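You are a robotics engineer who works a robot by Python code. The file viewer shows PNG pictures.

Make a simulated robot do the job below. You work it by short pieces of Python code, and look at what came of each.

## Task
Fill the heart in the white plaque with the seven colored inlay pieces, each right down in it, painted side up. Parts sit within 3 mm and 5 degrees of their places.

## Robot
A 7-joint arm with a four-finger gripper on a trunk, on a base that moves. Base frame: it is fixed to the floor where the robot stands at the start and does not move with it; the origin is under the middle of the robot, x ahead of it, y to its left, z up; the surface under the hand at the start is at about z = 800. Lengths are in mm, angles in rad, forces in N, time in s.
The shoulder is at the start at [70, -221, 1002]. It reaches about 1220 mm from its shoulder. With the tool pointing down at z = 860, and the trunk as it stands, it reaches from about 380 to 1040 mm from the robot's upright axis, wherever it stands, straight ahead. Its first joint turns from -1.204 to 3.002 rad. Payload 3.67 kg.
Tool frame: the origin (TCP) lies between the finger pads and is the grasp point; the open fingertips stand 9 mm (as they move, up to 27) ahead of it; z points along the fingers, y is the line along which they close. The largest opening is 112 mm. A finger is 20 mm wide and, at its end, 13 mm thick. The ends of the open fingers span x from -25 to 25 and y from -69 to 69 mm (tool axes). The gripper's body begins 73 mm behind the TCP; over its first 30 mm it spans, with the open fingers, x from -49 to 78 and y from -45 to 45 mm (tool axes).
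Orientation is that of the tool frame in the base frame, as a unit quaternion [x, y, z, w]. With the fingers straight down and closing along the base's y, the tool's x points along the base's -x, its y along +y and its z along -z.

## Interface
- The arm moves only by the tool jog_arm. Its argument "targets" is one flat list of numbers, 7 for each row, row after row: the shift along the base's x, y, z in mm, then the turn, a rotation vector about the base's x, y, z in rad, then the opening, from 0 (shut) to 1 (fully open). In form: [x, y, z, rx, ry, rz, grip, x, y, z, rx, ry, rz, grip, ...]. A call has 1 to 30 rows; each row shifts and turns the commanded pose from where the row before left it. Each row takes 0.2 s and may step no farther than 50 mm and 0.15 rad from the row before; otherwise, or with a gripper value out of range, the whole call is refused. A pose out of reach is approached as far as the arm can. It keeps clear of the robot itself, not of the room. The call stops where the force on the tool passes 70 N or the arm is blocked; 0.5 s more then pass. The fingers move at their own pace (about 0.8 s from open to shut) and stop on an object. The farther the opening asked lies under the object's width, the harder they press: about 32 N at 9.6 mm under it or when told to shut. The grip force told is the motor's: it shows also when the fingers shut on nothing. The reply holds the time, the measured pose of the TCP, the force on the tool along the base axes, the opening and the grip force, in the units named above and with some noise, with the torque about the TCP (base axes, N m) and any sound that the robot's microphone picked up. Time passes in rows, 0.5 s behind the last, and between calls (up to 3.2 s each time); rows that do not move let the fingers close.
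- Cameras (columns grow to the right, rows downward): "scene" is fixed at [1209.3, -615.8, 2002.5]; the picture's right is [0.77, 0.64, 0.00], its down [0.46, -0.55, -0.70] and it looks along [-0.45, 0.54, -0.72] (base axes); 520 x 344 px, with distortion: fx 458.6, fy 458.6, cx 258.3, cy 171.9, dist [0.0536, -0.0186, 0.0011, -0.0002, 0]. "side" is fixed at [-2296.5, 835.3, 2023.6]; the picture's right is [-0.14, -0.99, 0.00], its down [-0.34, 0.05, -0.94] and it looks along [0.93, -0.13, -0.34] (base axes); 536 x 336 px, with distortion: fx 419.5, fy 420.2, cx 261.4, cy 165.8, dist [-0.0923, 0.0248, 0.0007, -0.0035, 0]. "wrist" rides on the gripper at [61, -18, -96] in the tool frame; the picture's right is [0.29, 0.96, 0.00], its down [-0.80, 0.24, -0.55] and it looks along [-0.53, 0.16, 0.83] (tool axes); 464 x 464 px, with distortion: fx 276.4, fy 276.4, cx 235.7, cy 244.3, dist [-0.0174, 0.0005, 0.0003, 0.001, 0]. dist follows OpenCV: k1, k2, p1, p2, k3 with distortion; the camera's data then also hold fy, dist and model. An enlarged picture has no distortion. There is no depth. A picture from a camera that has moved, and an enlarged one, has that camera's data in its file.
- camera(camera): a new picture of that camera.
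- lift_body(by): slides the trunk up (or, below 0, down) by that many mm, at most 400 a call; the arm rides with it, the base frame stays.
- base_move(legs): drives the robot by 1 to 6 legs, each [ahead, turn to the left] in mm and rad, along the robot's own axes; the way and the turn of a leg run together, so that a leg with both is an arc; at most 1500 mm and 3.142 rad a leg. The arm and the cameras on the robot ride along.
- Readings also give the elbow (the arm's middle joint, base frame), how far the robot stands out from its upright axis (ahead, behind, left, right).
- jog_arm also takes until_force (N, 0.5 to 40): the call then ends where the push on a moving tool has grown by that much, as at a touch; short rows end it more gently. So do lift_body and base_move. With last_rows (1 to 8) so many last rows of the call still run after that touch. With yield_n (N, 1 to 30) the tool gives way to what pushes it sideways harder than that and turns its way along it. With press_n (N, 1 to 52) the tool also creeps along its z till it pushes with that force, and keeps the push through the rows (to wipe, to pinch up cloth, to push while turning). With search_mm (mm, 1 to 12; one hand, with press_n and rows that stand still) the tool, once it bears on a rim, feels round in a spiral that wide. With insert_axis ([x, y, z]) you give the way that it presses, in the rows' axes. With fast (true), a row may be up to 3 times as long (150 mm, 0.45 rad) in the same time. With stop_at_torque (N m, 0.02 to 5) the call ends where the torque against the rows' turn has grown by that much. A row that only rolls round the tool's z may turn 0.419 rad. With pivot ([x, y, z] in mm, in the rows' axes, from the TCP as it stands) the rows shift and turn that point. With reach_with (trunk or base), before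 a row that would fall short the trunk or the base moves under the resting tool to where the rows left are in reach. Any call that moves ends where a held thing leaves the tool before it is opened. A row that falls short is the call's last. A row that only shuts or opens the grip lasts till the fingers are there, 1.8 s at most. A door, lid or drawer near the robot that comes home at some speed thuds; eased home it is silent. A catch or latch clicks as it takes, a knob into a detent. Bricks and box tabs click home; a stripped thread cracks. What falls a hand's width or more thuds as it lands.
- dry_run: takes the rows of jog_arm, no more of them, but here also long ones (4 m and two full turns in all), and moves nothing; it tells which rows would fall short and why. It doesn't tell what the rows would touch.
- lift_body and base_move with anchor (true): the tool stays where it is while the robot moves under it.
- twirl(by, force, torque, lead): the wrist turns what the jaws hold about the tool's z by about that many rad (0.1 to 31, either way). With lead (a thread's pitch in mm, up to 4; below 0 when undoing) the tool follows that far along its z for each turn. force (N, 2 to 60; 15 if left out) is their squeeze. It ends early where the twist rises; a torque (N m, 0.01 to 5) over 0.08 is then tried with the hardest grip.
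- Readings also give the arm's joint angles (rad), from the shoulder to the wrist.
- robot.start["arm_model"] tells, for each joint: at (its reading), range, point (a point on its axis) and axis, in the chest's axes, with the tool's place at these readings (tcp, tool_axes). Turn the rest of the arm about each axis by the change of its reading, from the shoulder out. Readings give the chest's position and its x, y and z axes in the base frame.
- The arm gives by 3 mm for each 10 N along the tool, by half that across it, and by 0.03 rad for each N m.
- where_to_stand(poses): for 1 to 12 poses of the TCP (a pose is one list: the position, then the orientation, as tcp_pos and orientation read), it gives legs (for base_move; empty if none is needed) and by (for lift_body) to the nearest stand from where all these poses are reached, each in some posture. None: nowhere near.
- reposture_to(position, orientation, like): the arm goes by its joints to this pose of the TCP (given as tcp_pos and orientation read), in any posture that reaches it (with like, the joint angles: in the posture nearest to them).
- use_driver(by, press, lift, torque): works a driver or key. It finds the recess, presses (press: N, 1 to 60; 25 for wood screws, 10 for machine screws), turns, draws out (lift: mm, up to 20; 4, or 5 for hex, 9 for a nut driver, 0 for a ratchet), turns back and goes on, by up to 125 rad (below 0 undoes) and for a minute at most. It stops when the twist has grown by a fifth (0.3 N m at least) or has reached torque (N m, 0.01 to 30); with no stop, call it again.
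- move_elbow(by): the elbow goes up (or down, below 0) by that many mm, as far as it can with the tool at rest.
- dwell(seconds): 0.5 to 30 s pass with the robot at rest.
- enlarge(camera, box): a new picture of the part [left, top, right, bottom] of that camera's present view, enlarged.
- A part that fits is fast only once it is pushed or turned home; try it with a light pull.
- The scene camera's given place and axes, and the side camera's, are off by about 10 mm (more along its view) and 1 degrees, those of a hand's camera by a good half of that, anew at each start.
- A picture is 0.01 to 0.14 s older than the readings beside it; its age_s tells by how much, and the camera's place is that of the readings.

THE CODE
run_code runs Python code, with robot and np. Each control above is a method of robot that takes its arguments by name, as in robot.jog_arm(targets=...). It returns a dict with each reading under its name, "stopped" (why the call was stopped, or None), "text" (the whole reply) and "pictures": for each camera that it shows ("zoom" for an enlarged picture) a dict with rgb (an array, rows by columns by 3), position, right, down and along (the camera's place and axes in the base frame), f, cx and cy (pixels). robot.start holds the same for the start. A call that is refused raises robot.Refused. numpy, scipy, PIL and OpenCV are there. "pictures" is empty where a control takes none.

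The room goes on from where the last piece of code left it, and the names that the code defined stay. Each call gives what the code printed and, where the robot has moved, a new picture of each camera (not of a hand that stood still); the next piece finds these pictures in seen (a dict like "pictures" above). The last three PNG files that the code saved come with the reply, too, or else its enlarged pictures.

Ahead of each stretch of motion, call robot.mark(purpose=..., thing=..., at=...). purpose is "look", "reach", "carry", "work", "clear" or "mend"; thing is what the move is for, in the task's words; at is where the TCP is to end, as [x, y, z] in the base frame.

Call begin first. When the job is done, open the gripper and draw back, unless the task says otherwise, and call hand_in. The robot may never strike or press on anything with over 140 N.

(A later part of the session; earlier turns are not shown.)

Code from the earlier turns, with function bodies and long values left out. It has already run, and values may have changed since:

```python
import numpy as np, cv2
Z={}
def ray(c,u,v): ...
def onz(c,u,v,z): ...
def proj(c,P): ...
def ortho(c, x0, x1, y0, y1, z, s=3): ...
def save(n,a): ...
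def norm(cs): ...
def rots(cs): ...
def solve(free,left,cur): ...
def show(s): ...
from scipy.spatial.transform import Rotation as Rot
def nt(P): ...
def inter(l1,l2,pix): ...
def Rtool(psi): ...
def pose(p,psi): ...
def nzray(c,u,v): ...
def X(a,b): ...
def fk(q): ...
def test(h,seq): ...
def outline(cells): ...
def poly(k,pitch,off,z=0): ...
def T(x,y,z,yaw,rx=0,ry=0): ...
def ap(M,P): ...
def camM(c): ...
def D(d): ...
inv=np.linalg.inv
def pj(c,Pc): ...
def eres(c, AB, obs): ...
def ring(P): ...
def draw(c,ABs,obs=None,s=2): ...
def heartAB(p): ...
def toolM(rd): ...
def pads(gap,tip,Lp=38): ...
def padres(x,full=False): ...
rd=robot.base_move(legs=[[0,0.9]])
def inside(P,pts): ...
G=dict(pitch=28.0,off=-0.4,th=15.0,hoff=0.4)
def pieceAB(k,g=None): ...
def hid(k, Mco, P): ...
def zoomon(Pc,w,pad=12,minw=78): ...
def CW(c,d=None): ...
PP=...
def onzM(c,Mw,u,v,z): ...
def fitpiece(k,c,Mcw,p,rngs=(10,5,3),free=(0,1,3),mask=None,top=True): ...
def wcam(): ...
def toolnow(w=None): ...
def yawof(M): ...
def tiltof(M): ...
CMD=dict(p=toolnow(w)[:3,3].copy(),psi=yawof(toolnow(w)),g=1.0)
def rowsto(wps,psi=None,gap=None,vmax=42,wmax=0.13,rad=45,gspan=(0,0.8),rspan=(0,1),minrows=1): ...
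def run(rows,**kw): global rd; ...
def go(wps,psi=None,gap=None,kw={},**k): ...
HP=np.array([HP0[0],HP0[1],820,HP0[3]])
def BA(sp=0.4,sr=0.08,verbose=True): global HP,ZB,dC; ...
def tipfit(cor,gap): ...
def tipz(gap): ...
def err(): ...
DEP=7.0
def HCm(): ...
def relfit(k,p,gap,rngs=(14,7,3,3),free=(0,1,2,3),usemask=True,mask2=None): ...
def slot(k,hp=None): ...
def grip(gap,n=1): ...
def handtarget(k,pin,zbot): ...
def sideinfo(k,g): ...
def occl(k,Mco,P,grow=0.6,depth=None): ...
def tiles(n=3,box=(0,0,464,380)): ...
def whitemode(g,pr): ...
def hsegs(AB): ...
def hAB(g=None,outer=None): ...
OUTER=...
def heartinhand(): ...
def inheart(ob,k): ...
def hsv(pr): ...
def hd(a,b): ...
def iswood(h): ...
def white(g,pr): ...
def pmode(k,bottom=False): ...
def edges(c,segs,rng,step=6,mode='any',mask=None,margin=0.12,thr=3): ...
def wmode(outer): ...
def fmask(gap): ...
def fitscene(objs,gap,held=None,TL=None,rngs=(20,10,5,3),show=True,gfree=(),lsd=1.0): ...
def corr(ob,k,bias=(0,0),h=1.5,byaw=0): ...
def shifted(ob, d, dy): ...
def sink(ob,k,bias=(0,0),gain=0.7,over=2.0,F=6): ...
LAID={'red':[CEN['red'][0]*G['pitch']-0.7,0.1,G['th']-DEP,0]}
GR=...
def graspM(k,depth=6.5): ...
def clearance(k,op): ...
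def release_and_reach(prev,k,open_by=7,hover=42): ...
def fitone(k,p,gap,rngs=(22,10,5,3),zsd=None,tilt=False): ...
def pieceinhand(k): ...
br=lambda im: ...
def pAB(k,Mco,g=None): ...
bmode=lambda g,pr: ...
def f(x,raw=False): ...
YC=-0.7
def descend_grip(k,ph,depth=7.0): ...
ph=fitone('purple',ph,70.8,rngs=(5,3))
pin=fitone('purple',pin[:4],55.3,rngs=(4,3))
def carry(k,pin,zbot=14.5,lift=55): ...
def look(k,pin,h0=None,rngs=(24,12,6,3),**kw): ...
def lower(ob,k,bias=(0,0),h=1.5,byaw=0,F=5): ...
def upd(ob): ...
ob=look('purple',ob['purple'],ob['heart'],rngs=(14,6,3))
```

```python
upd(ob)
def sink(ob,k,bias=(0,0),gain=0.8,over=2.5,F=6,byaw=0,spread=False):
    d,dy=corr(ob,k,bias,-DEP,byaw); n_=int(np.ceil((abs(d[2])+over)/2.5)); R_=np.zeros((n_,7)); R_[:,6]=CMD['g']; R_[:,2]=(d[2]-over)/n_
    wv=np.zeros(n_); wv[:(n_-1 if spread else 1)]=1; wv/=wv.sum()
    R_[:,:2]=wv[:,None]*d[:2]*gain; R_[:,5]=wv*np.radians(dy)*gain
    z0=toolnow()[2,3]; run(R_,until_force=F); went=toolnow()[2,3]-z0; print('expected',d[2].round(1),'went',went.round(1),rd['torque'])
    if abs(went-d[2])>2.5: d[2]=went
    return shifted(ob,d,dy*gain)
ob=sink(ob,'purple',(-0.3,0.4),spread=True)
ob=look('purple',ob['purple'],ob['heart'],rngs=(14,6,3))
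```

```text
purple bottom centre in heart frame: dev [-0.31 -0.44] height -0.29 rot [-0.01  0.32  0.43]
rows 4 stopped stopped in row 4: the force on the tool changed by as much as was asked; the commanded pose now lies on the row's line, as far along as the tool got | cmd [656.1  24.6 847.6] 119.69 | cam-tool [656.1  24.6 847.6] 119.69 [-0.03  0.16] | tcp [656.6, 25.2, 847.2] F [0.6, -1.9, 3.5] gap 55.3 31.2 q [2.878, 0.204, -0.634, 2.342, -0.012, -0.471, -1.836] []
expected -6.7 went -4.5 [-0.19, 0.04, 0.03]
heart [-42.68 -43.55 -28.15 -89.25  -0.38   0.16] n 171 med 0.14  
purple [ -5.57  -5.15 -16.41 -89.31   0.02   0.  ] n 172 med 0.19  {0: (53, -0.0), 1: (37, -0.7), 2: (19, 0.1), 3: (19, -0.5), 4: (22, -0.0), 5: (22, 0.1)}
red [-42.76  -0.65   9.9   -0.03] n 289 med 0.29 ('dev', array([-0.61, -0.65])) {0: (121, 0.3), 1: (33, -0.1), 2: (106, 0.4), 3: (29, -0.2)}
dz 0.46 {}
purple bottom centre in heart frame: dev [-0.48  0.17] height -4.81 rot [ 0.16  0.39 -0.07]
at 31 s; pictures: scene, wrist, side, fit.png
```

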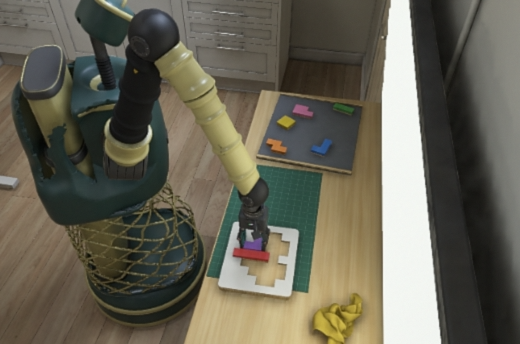

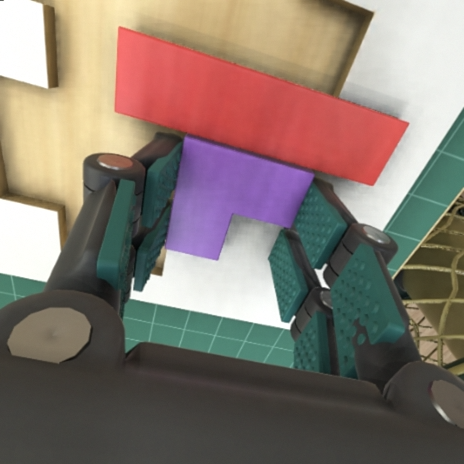

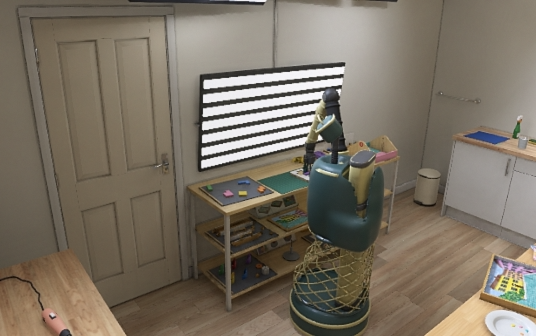

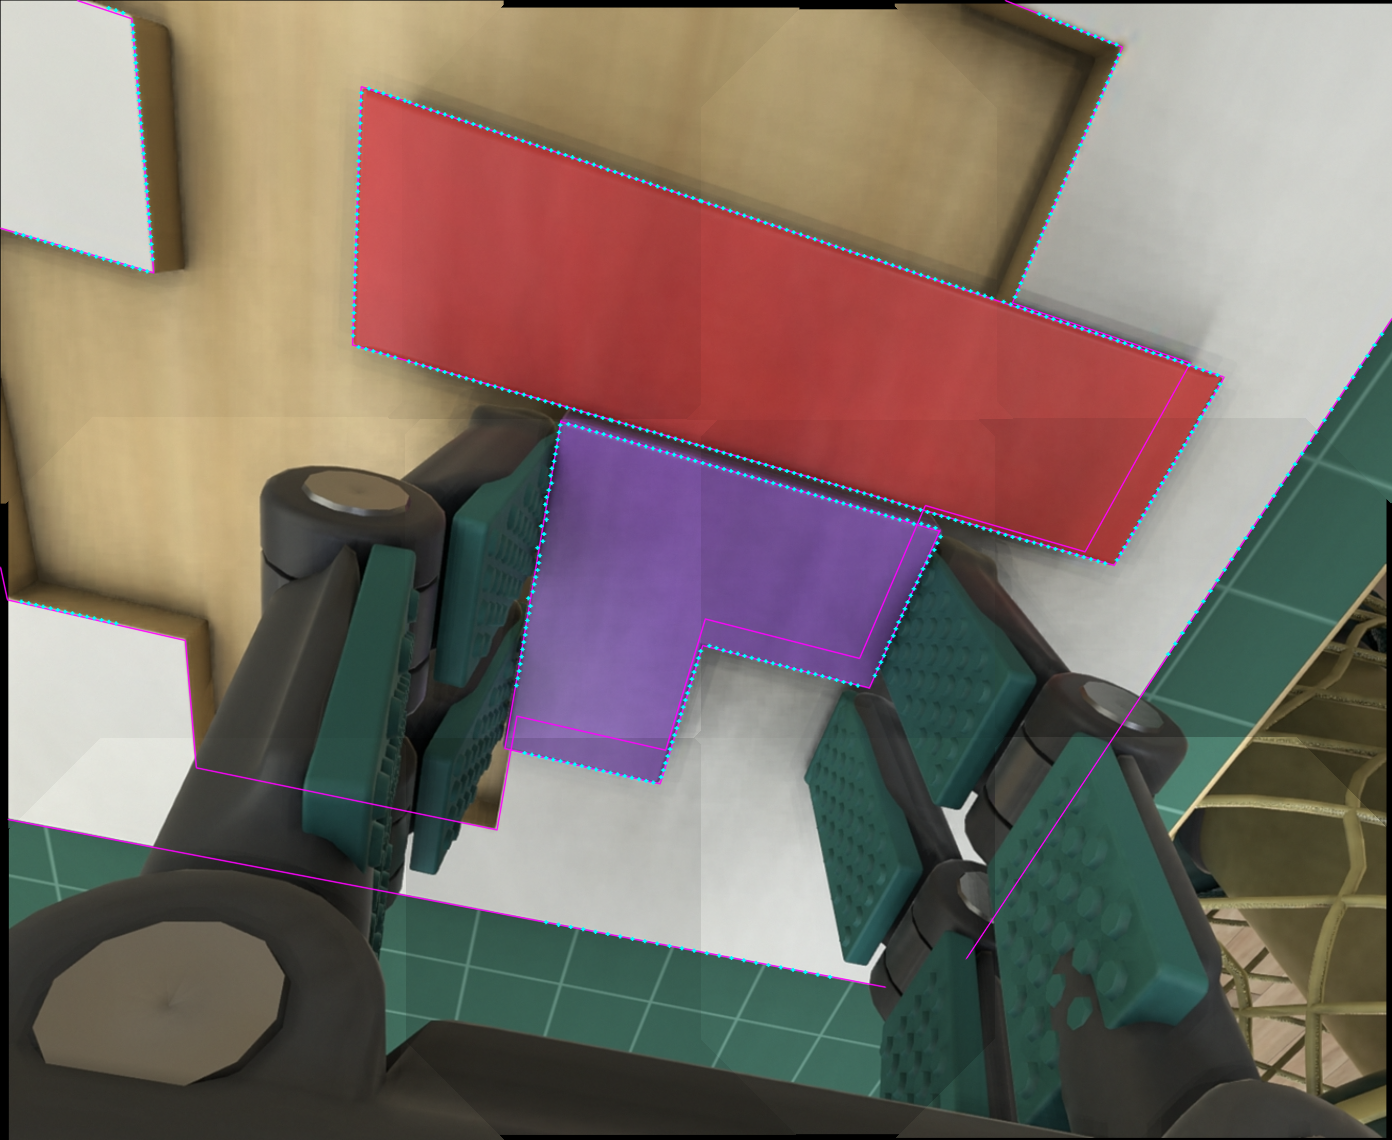

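```python
upd(ob)
def laidpose(ob,k):
    M=inv(T(*ob['heart']))@T(*ob[k]); return [M[0,3],M[1,3],G['th']-DEP,np.degrees(np.arctan2(M[1,0],M[0,0]))]
DEP=6.6; LAID['red'][2]=G['th']-DEP
LAID['purple']=laidpose(ob,'purple')
def release(prev,open_by=7):
    a=CMD['p'].copy(); robot.mark(purpose='clear',thing=prev+' inlay piece',at=list(map(float,a+[0,0,20])))
    g1=(rd['finger_gap']+open_by)/112
    run([[0,0,0,0,0,0,g1],[0,0,5,0,0,0,g1],[0,0,15,0,0,0,g1]])
def reach(k,hover=42,wrap=0):
    M=T(*PP[k])@graspM(k); psi=np.degrees(np.arctan2(M[1,0],M[0,0]))+wrap; tg=M[:3,3]+[0,0,hover]; op=GR[k][2]+15
    print('target',tg.round(1),round(psi,1),clearance(k,op))
    robot.mark(purpose='reach',thing=k+' inlay piece',at=list(map(float,tg)))
    R_=rowsto([CMD['p']+[0,0,40],tg+[0,0,25],tg],psi,op,vmax=48,rad=30,rspan=(0.03,0.95),gspan=(0.1,0.7))
    t_=robot.dry_run(targets=[float(v) for v in R_.ravel()])['text']; print(t_)
    if 'every row' in t_: run(R_)
def boardcheck():
    z=robot.enlarge(camera='scene',box=[255,85,365,180])['pictures']['zoom']; z2=robot.enlarge(camera='scene',box=[208,210,310,305])['pictures']['zoom']
    save('board.png',np.vstack([np.hstack([Z['pieces']['rgb'],z['rgb']]),np.hstack([Z['plaque']['rgb'],z2['rgb']])]))
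release('purple')
o={'heart':shifted(ob,[0,0,20],0)['heart']}; o.update(LAID)
o2,dz=fitscene(o,rd['finger_gap'],None,rngs=(24,12,6,3),lsd=1.5); upd(o2)
reach('pink')
print(np.round(pieceinhand('pink'),1)); ph=fitone('pink',pieceinhand('pink'),rd['finger_gap']); boardcheck()
```

```text
rows 3 stopped None | cmd [656.1  24.6 867.6] 119.69 | cam-tool [655.4  25.9 866.5] 119.57 [0.03 0.17] | tcp [655.8, 25.6, 866.4] F [-0.3, -0.3, 0.3] gap 62.3 0.1 q [2.911, 0.185, -0.637, 2.337, -0.016, -0.515, -1.831] []
heart [-43.9  -44.02 -46.24 -89.2   -0.42   0.22] n 246 med 0.16  
red [-42.76  -0.66  10.3   -0.04] n 254 med 0.28 ('dev', array([-0.62, -0.66])) {0: (105, 0.2), 1: (30, -0.1), 2: (94, 0.5), 3: (25, -0.2)}
purple [-37.55  37.29  10.3   -0.54] n 161 med 0.12 ('dev', array([-0.09, -0.17])) {0: (45, 0.0), 1: (41, -0.0), 2: (18, -0.0), 3: (17, 0.1), 4: (20, 0.1), 5: (20, -1.3)}
dz 0.19 {}
target [370.1 670.6 880.9] 19.7 {'green': 99, 'yellow': 17, 'blue': 150, 'orange': 168}
every row is in reach
rows 18 stopped None | cmd [370.1 670.6 880.9] 19.68 | cam-tool [372.1 673.3 881.6] 19.51 [-0.04  0.03] | tcp [372.3, 672.3, 880.6] F [0.1, 0.5, 0.4] gap 70.6 0.0 q [2.456, -0.246, 0.422, 1.52, -0.112, -0.909, 1.107] []
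[  5.7  -4.5 -60.   90.2]
pink in hand frame [  5.71  -3.2  -57.17  90.23  -0.01  -0.04] 217 0.12 {0: (19, 0.0), 1: (16, -0.6), 2: (20, 0.2), 3: (44, 0.0), 4: (51, 0.1), 5: (65, -0.1), 10: (2, -1.1)}
at 38 s; pictures: scene, wrist, side, fit.png, one.png, board.png
```

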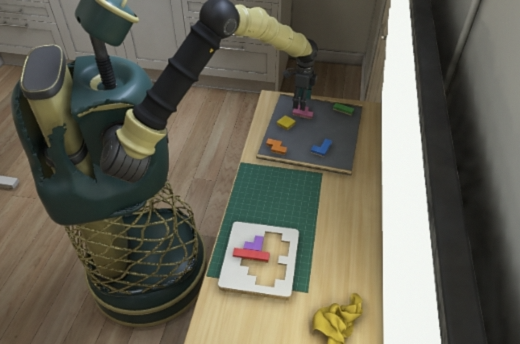

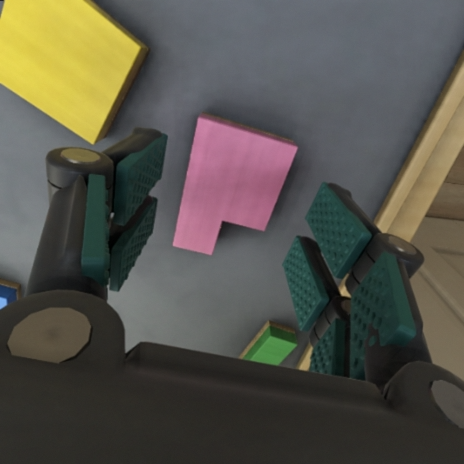

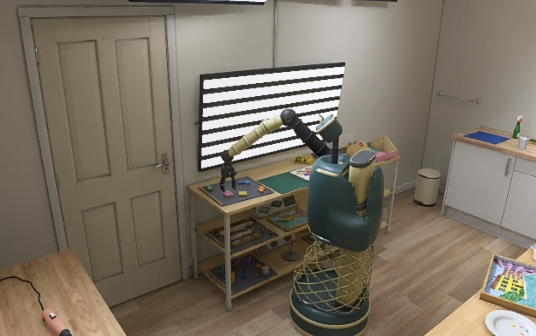

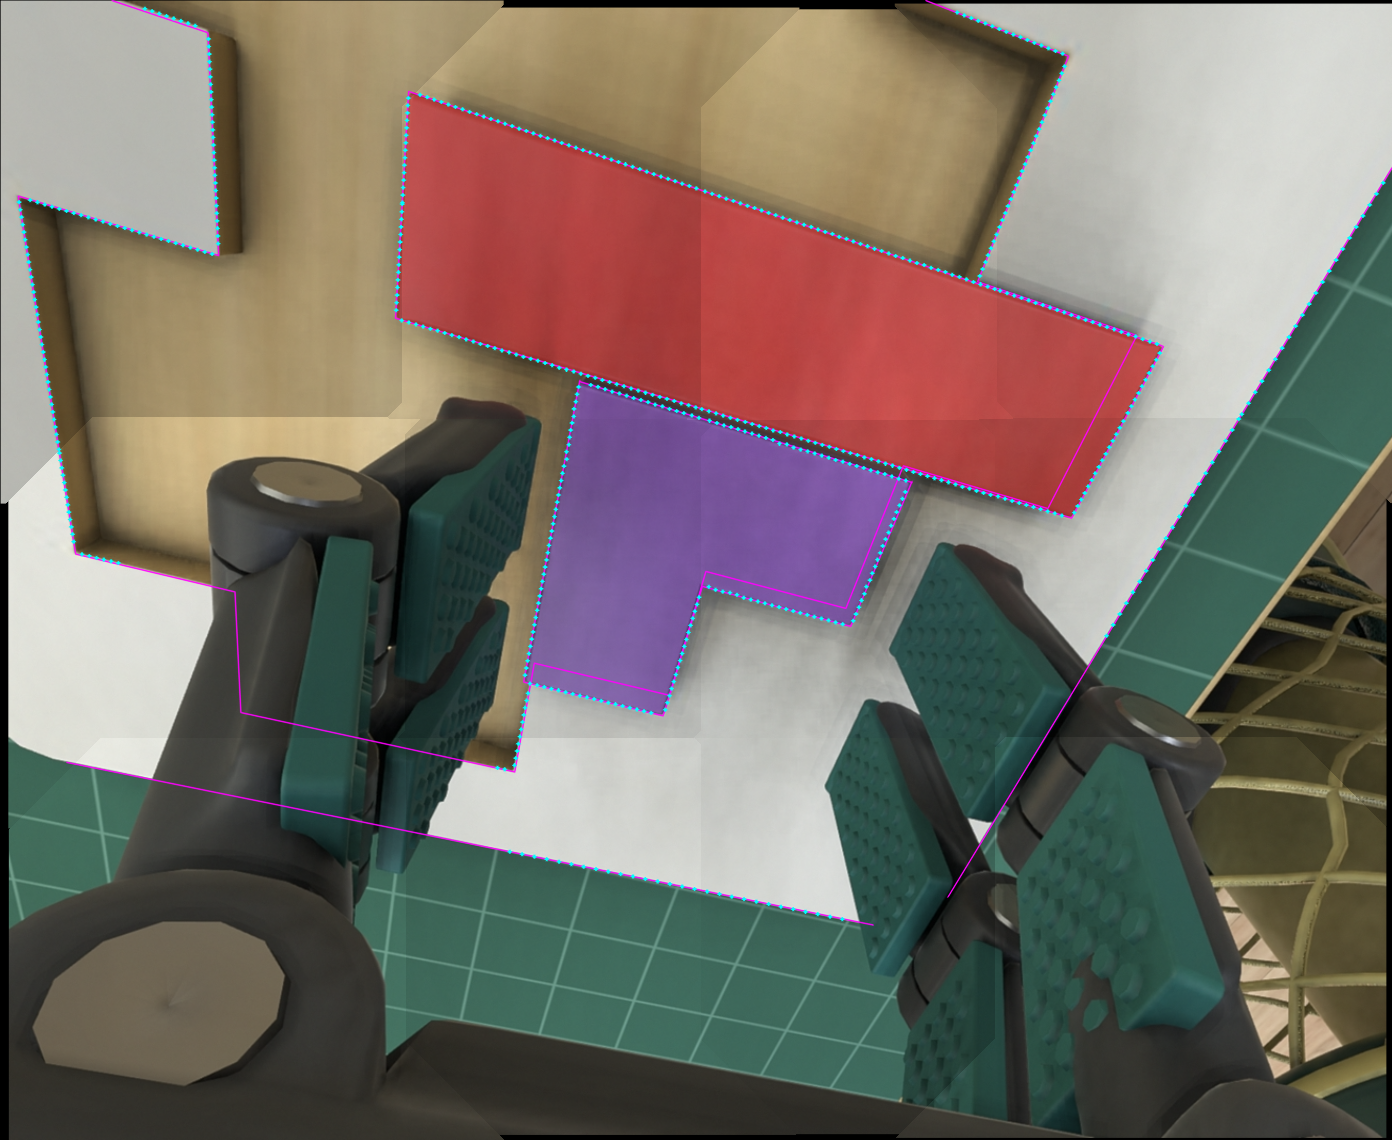

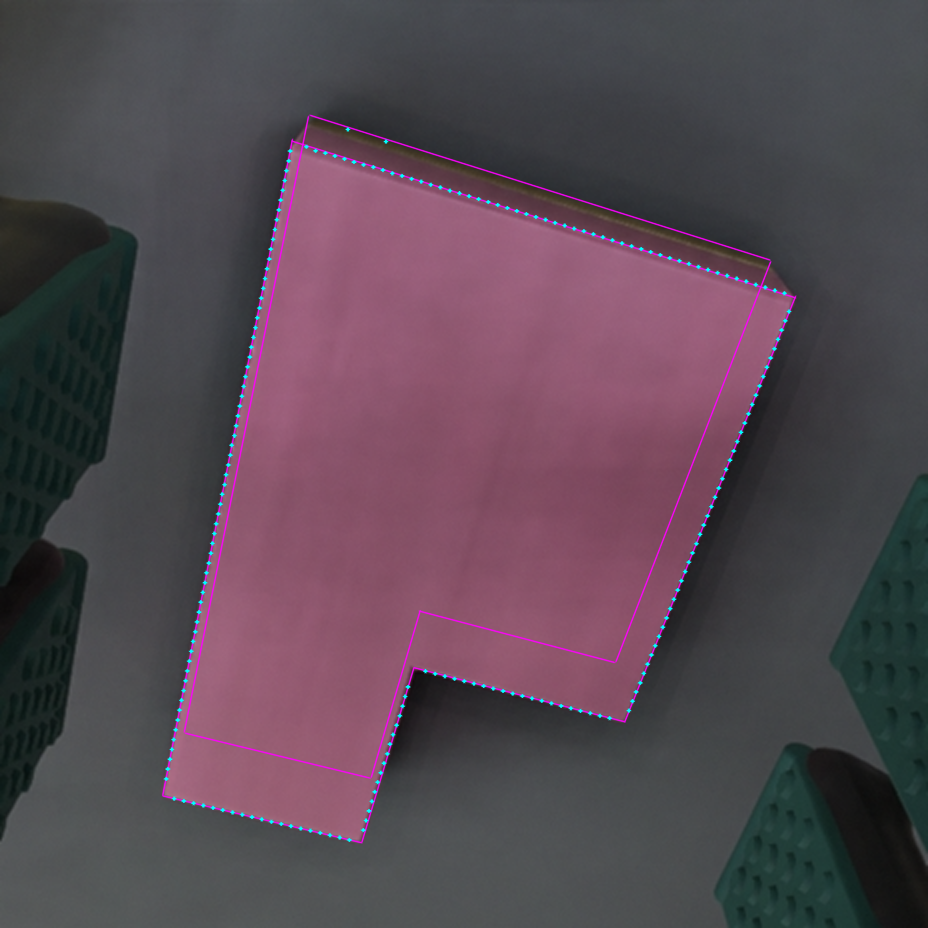

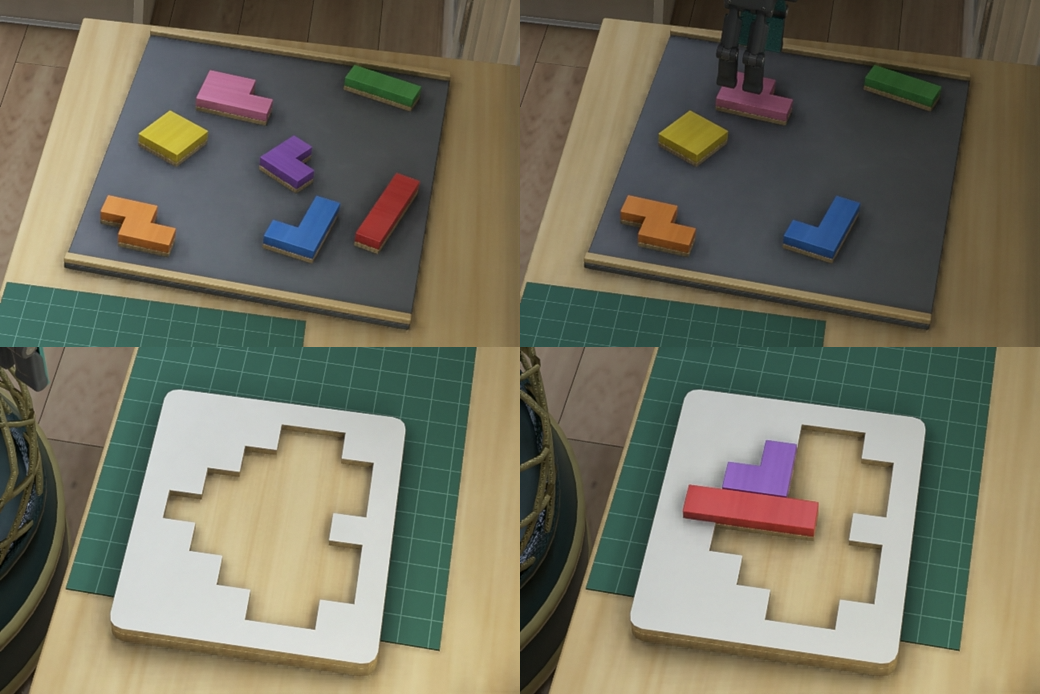

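```python
pin=descend_grip('pink',ph,6.8)
pin=fitone('pink',pin[:4],rd['finger_gap'],rngs=(4,3))
HP[:3]+=[-0.5,0.3,0.5]
if abs(rd['finger_gap']-55.5)<2 and abs(pin[2]+17)<2.5:
    carry('pink',pin); ob=look('pink',pin)
```

```text
move [ -2.67  -0.66 -40.23] 0.23
rows 5 stopped None | cmd [367.4 670.  840.7] 19.91 | cam-tool [368.  670.  841.2] 19.55 [-0.13  0.1 ] | tcp [367.9, 670.4, 841.2] F [0.0, -0.1, -0.1] gap 55.6 31.8 q [2.398, -0.227, 0.452, 1.536, -0.195, -0.859, 1.171] []
pink in hand frame [  9.55  -3.58 -17.71  90.06   0.04  -0.47] 236 0.43 {0: (11, -0.5), 1: (16, -0.8), 2: (21, -0.1), 3: (45, 0.2), 4: (56, 0.6), 5: (38, 0.2), 10: (49, -0.4)}
pink in hand frame [  9.56  -3.63 -17.61  90.03  -0.01  -0.13] 239 0.38 {0: (11, 0.0), 1: (16, -0.6), 2: (21, -0.0), 3: (45, 0.0), 4: (57, 1.0), 5: (38, -0.0), 10: (51, -0.5)}
every row is in reach
rows 19 stopped None | cmd [729.   67.7 867.9] -59.66 | cam-tool [727.4  67.6 869.7] -60.07 [0.18 0.12] | tcp [728.8, 68.6, 867.3] F [-0.3, -0.5, -0.7] gap 55.6 31.6 q [2.847, 0.283, -0.548, 2.152, -0.127, -0.593, 1.449] []
heart [ 43.81 -43.69 -48.06  90.3    0.02   0.17] n 268 med 0.31  
pink [  9.48  -3.38 -17.63  90.14  -0.05  -0.18] n 218 med 0.28  {0: (10, -0.1), 1: (15, -0.4), 2: (20, 0.3), 3: (41, -0.0), 4: (52, 0.4), 5: (35, -0.3), 10: (45, -0.0)}
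red [-42.77  -0.36  10.3    0.41] n 23 med 0.27 ('dev', array([-0.62, -0.36])) {0: (8, 1.0), 2: (15, 0.2)}
purple [-37.66  37.34  10.3   -0.69] n 116 med 0.31 ('dev', array([-0.2 , -0.12])) {0: (12, -0.0), 1: (11, 0.3), 2: (25, 0.1), 3: (24, 0.0), 4: (24, 0.3), 5: (20, 0.2)}
dz 0.2 {}
pink bottom centre in heart frame: dev [1.14 0.4 ] height 13.41 rot [-0.35  0.07 -0.16]
at 43 s; pictures: scene, wrist, side, one.png, fit.png
```

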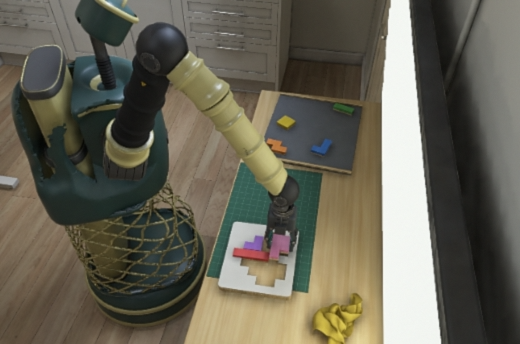

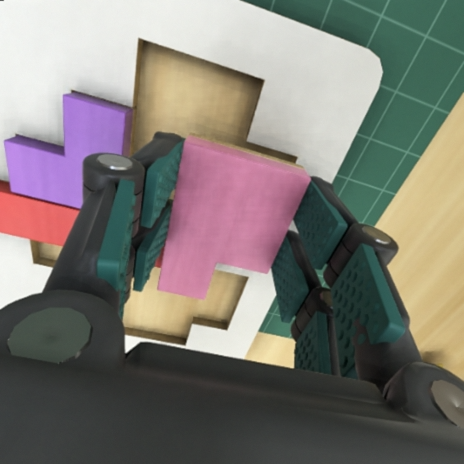

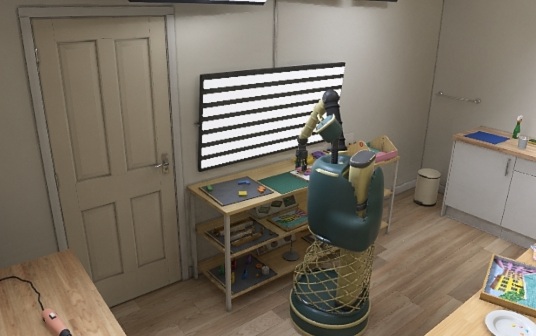

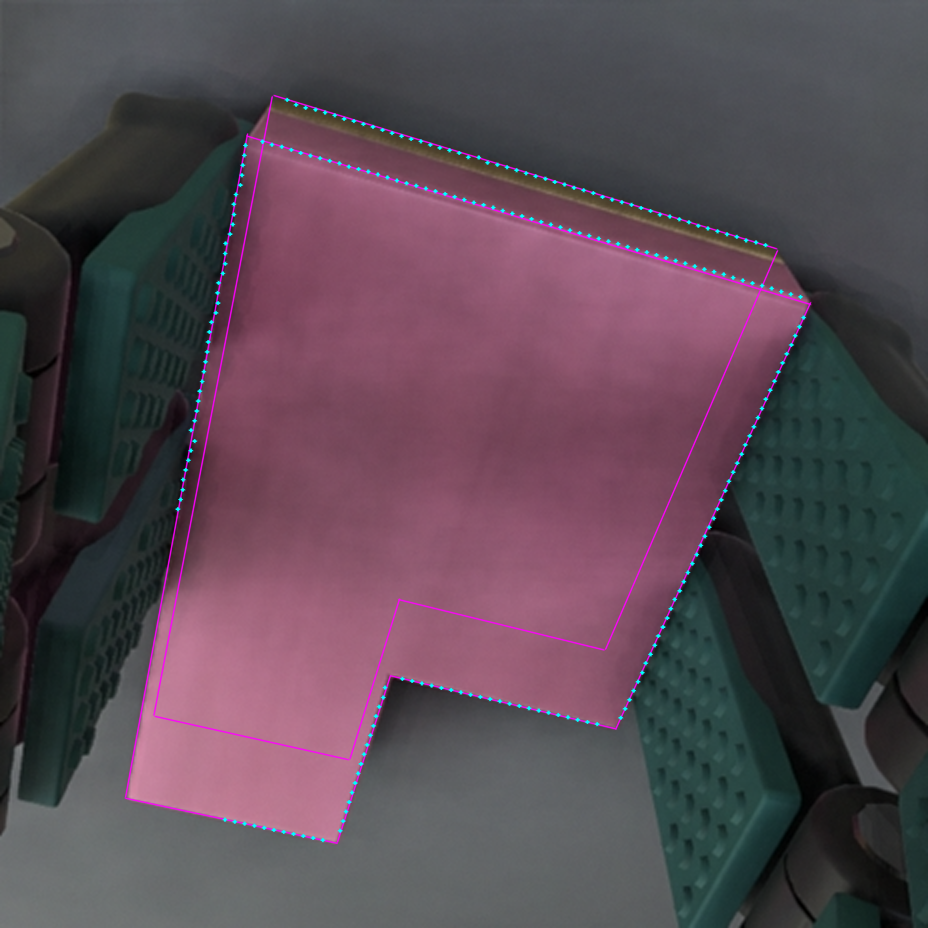

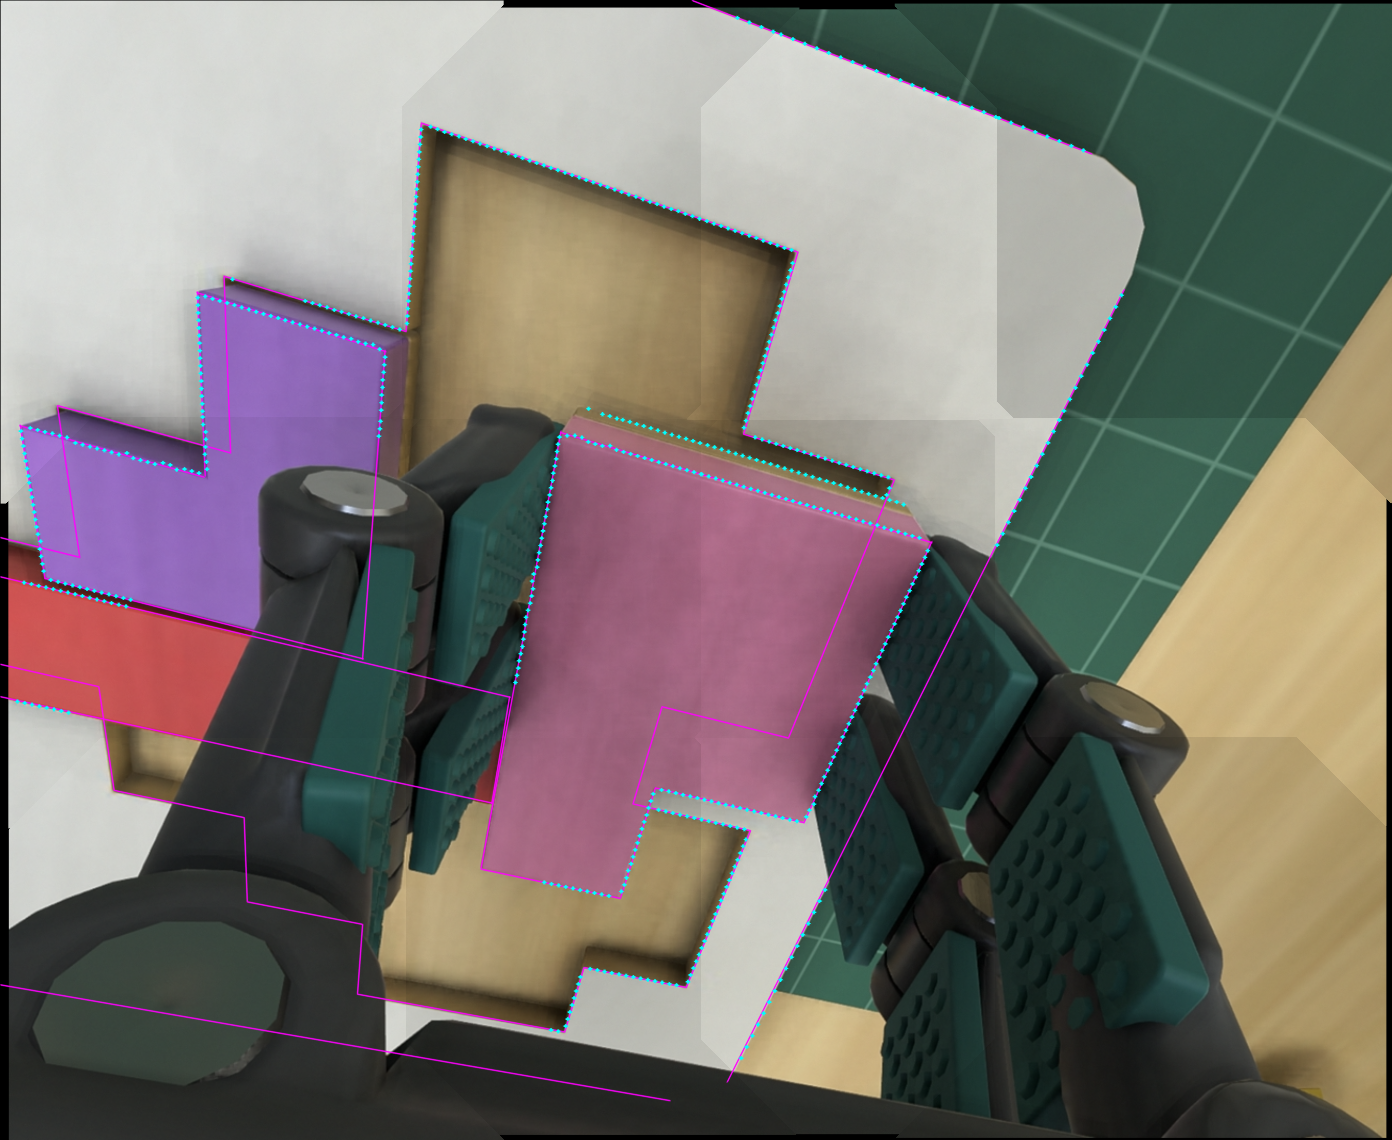

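```python
OUTER=OUTER+np.array([.18,-.18,.18,-.18])
LAID['purple']=list(ob['purple'][:4])
robot.mark(purpose='carry',thing='pink inlay piece',at=[728,67,848])
ob=lower(ob,'pink',(0.3,0),2.2)
ob=look('pink',ob['pink'],ob['heart'],rngs=(14,6,3),lsd=0.4)
```

```text
pink bottom centre in heart frame: dev [1.14 0.4 ] height 13.41 rot [-0.35  0.07 -0.16]
move [ -0.55  -0.77 -11.21] 0.16
rows 5 stopped None | cmd [728.4  66.9 856.7] -59.5 | cam-tool [728.2  67.1 856.2] -60.0 [0.33 0.05] | tcp [729.8, 67.1, 855.7] F [-0.1, -0.2, 0.0] gap 55.6 32.1 q [2.831, 0.29, -0.548, 2.157, -0.126, -0.571, 1.445] []
heart [ 43.42 -42.78 -37.11  90.42   0.31   0.23] n 267 med 0.32  
pink [  9.48  -3.39 -17.6   90.14  -0.08  -0.19] n 219 med 0.22  {0: (10, 0.0), 1: (15, -0.5), 2: (20, 0.2), 3: (41, 0.0), 4: (52, 0.2), 5: (35, -0.3), 10: (46, -0.0)}
red [-42.76  -0.61  10.3   -0.01] n 16 med 0.17 ('dev', array([-0.62, -0.61])) {0: (4, 2.1), 2: (12, 0.1)}
purple [-37.63  37.34  10.3   -0.36] n 97 med 0.35 ('dev', array([-0.17, -0.12])) {0: (14, -0.1), 1: (10, 1.0), 2: (27, 0.2), 3: (24, 0.3), 4: (22, -0.2)}
dz 0.16 {}
pink bottom centre in heart frame: dev [ 0.3 -0.1] height 2.26 rot [-0.41  0.39 -0.27]
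at 45 s; pictures: scene, wrist, side, fit.png
```

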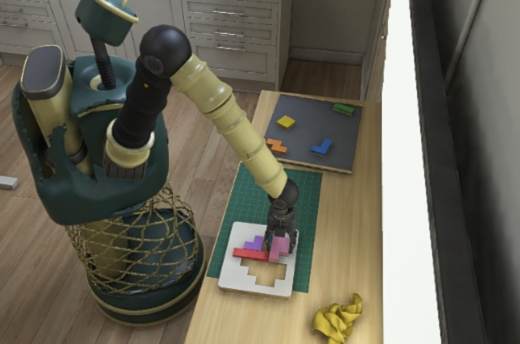

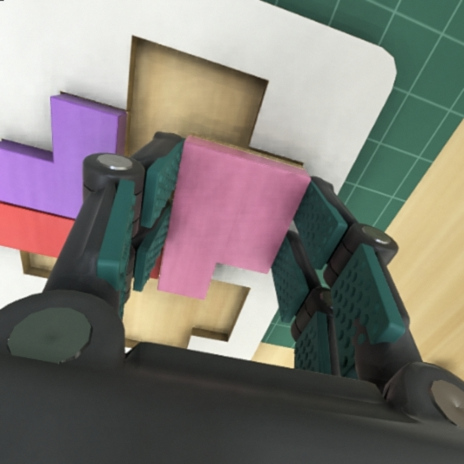

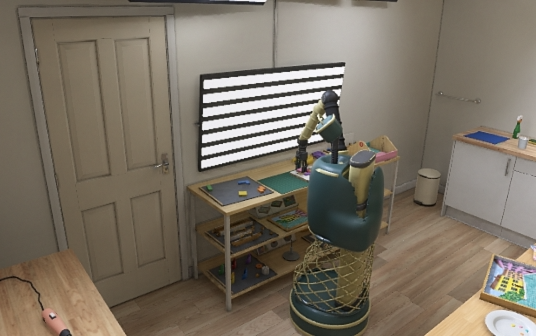

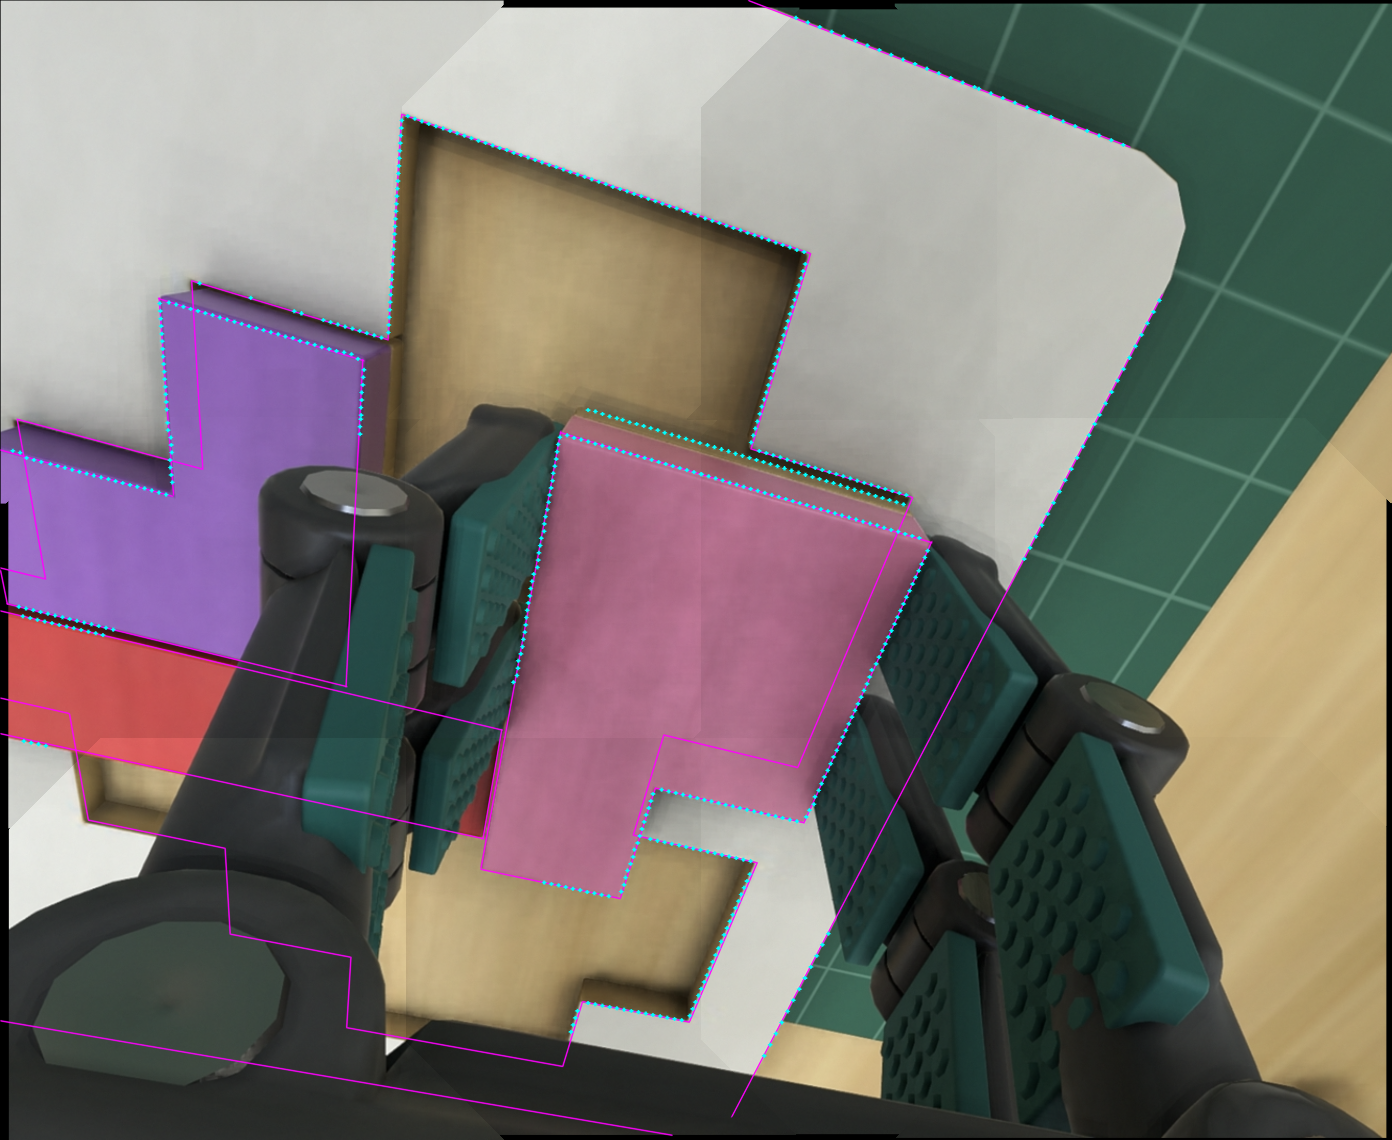

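```python
def sink(ob,k,bias=(0,0),late=(0,0),gain=0.8,over=2.5,F=6,byaw=0):
    d,dy=corr(ob,k,bias,-DEP,byaw); n_=int(np.ceil((abs(d[2])+over)/2.3)); R_=np.zeros((n_,7)); R_[:,6]=CMD['g']; R_[:,2]=(d[2]-over)/n_
    R_[0,:2]=d[:2]*gain; R_[0,5]=np.radians(dy)*gain
    lt=Rot.from_euler('z',HP[3],degrees=True).apply([*late,0])[:2]; R_[n_-2,:2]+=lt
    z0=toolnow()[2,3]; run(R_,until_force=F); went=toolnow()[2,3]-z0; print('expected',d[2].round(1),'went',went.round(1),rd['torque'])
    if abs(went-d[2])>2.5: d[2]=went
    d[:2]=d[:2]*gain+lt
    return shifted(ob,d,dy*gain)
ob=sink(ob,'pink',(0.1,0),late=(0.6,0.2))
ob=look('pink',ob['pink'],ob['heart'],rngs=(16,6,3),lsd=0.4)
```

```text
pink bottom centre in heart frame: dev [ 0.3 -0.1] height 2.26 rot [-0.41  0.39 -0.27]
rows 5 stopped stopped in row 5: the force on the tool changed by as much as was asked; the commanded pose now lies on the row's line, as far along as the tool got | cmd [728.5  67.5 847.1] -59.49 | cam-tool [728.5  67.5 847.1] -59.49 [-0.07 -0.23] | tcp [729.0, 66.2, 846.2] F [-0.9, -0.1, 2.0] gap 55.6 32.1 q [2.82, 0.3, -0.541, 2.162, -0.152, -0.55, 1.463] []
expected -8.9 went -9.1 [0.07, -0.04, 0.02]
heart [ 43.15 -43.15 -28.93  89.97   0.56   0.62] n 273 med 0.44  
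pink [  9.42  -3.43 -17.5   90.11  -0.08  -0.14] n 197 med 0.22  {0: (10, 0.1), 1: (15, -0.2), 2: (20, 0.2), 3: (41, -0.0), 4: (52, 0.1), 5: (35, -0.5), 10: (24, 0.0)}
red [-42.76  -1.01  10.3    0.08] n 14 med 0.21 ('dev', array([-0.62, -1.01])) {0: (2, 3.1), 2: (12, -0.2)}
purple [-37.91  37.4   10.3   -0.69] n 93 med 0.74 ('dev', array([-0.45, -0.06])) {0: (11, 3.0), 1: (8, 2.5), 2: (29, -0.4), 3: (27, 0.0), 4: (18, 0.8)}
dz 0.19 {}
pink bottom centre in heart frame: dev [ 0.28 -0.07] height -6.22 rot [-0.75  0.64  0.15]
at 47 s; pictures: scene, wrist, side, fit.png
```

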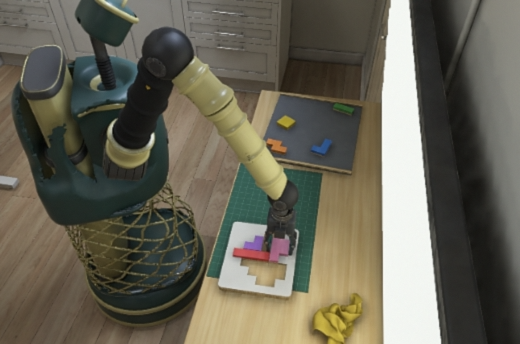

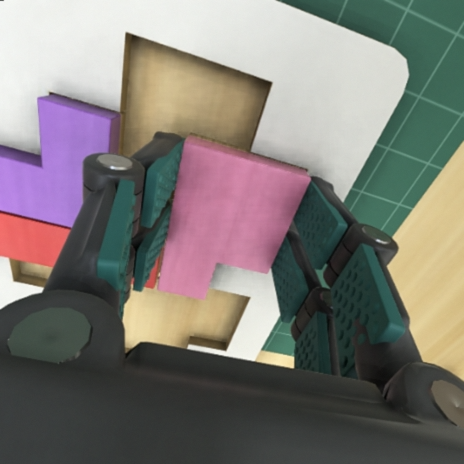

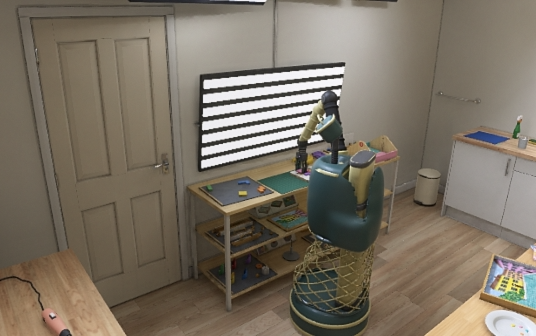

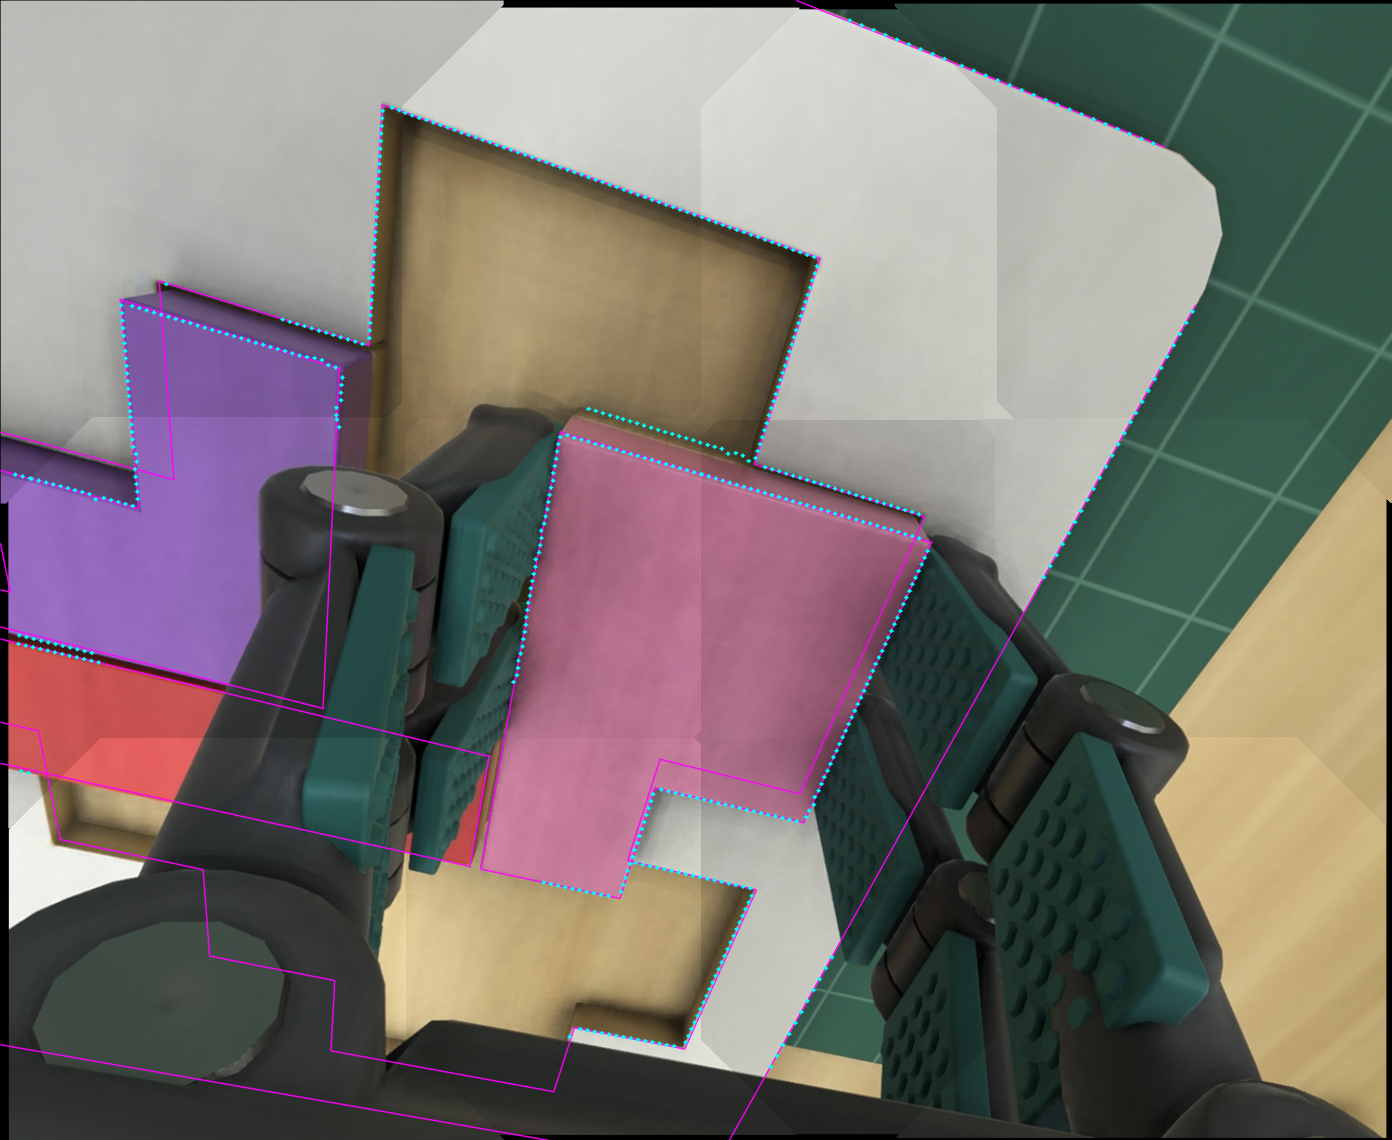

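```python
LAID['pink']=laidpose(ob,'pink')
release('pink')
o={'heart':shifted(ob,[0,0,20],0)['heart']}; o['heart'][4:]=0; o.update(LAID)
TLp=tiles(); gp=rd['finger_gap']; op_=o
o2,dz=fitscene(o,gp,None,TL=TLp,rngs=(24,12,6,3),lsd=1.0,show=False)
OUTER[1]=94.15
o2,dz=fitscene(o2,gp,None,TL=TLp,rngs=(6,3),lsd=1.0)
reach('blue')
print(np.round(pieceinhand('blue'),1)); ph=fitone('blue',np.array(pieceinhand('blue'))+[0,0,2,0],rd['finger_gap']); boardcheck()
```

```text
rows 3 stopped None | cmd [728.5  67.5 867.1] -59.49 | cam-tool [728.9  69.  867. ] -59.38 [-0.15  0.02] | tcp [730.0, 69.1, 867.1] F [0.3, 0.9, 1.0] gap 63.2 0.0 q [2.848, 0.283, -0.545, 2.152, -0.141, -0.595, 1.457] []
heart [ 43.81 -43.25 -47.62  89.98  -0.01   0.55] n 248 med 0.33  
red [-42.76  -0.22  10.3    0.01] n 14 med 0.14 ('dev', array([-0.62, -0.22])) {0: (2, 1.1), 2: (12, 0.1)}
purple [-37.82  37.43  10.3   -0.69] n 95 med 0.21 ('dev', array([-0.36, -0.03])) {0: (6, -0.8), 1: (8, 0.2), 2: (25, 0.2), 3: (17, -0.0), 4: (19, -0.2), 5: (20, 0.1)}
pink [39.23 34.25 10.3   0.25] n 184 med 0.44 ('dev', array([-0.1 ,  0.54])) {0: (16, 0.7), 1: (14, -0.8), 2: (18, 0.5), 3: (37, -0.4), 4: (45, 0.2), 5: (54, -0.5)}
dz -0.12 {}
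heart [ 43.83 -43.68 -47.96  89.86  -0.02   0.32] n 249 med 0.36  
red [-42.76  -0.36  10.3    0.11] n 13 med 0.12 ('dev', array([-0.62, -0.36])) {0: (1, 0.8), 2: (12, -0.0)}
purple [-37.58  37.25  10.3   -0.5 ] n 96 med 0.25 ('dev', array([-0.12, -0.21])) {0: (6, -1.1), 1: (8, 0.5), 2: (25, 0.1), 3: (17, 0.0), 4: (20, -0.2), 5: (20, 0.1)}
pink [39.6  34.25 10.3   0.32] n 184 med 0.36 ('dev', array([0.27, 0.53])) {0: (16, 0.4), 1: (14, -0.7), 2: (18, 0.4), 3: (37, -0.1), 4: (45, 0.2), 5: (54, -0.4)}
dz 0.2 {}
target [573.2 500.  880.9] 103.9 {'green': 263, 'yellow': 124, 'orange': 64}
every row is in reach
rows 26 stopped None | cmd [573.2 500.  880.9] 103.86 | cam-tool [572.  502.9 880.8] 103.56 [-0.02 -0.1 ] | tcp [573.9, 500.6, 881.6] F [-0.5, 0.0, 0.1] gap 70.1 0.1 q [2.416, 0.365, 0.541, 1.768, -0.761, -0.976, -0.192] []
[ 33.   -7.2 -59.1  90.3]
blue in hand frame [ 35.46  -7.09 -57.38  90.23  -0.01   0.01] 254 0.11 {0: (19, -0.1), 1: (35, 0.1), 2: (22, 0.2), 3: (21, -0.0), 4: (51, 0.1), 5: (59, 0.1), 10: (47, -0.1)}
at 54 s; pictures: scene, wrist, side, fit.png, one.png, board.png
```

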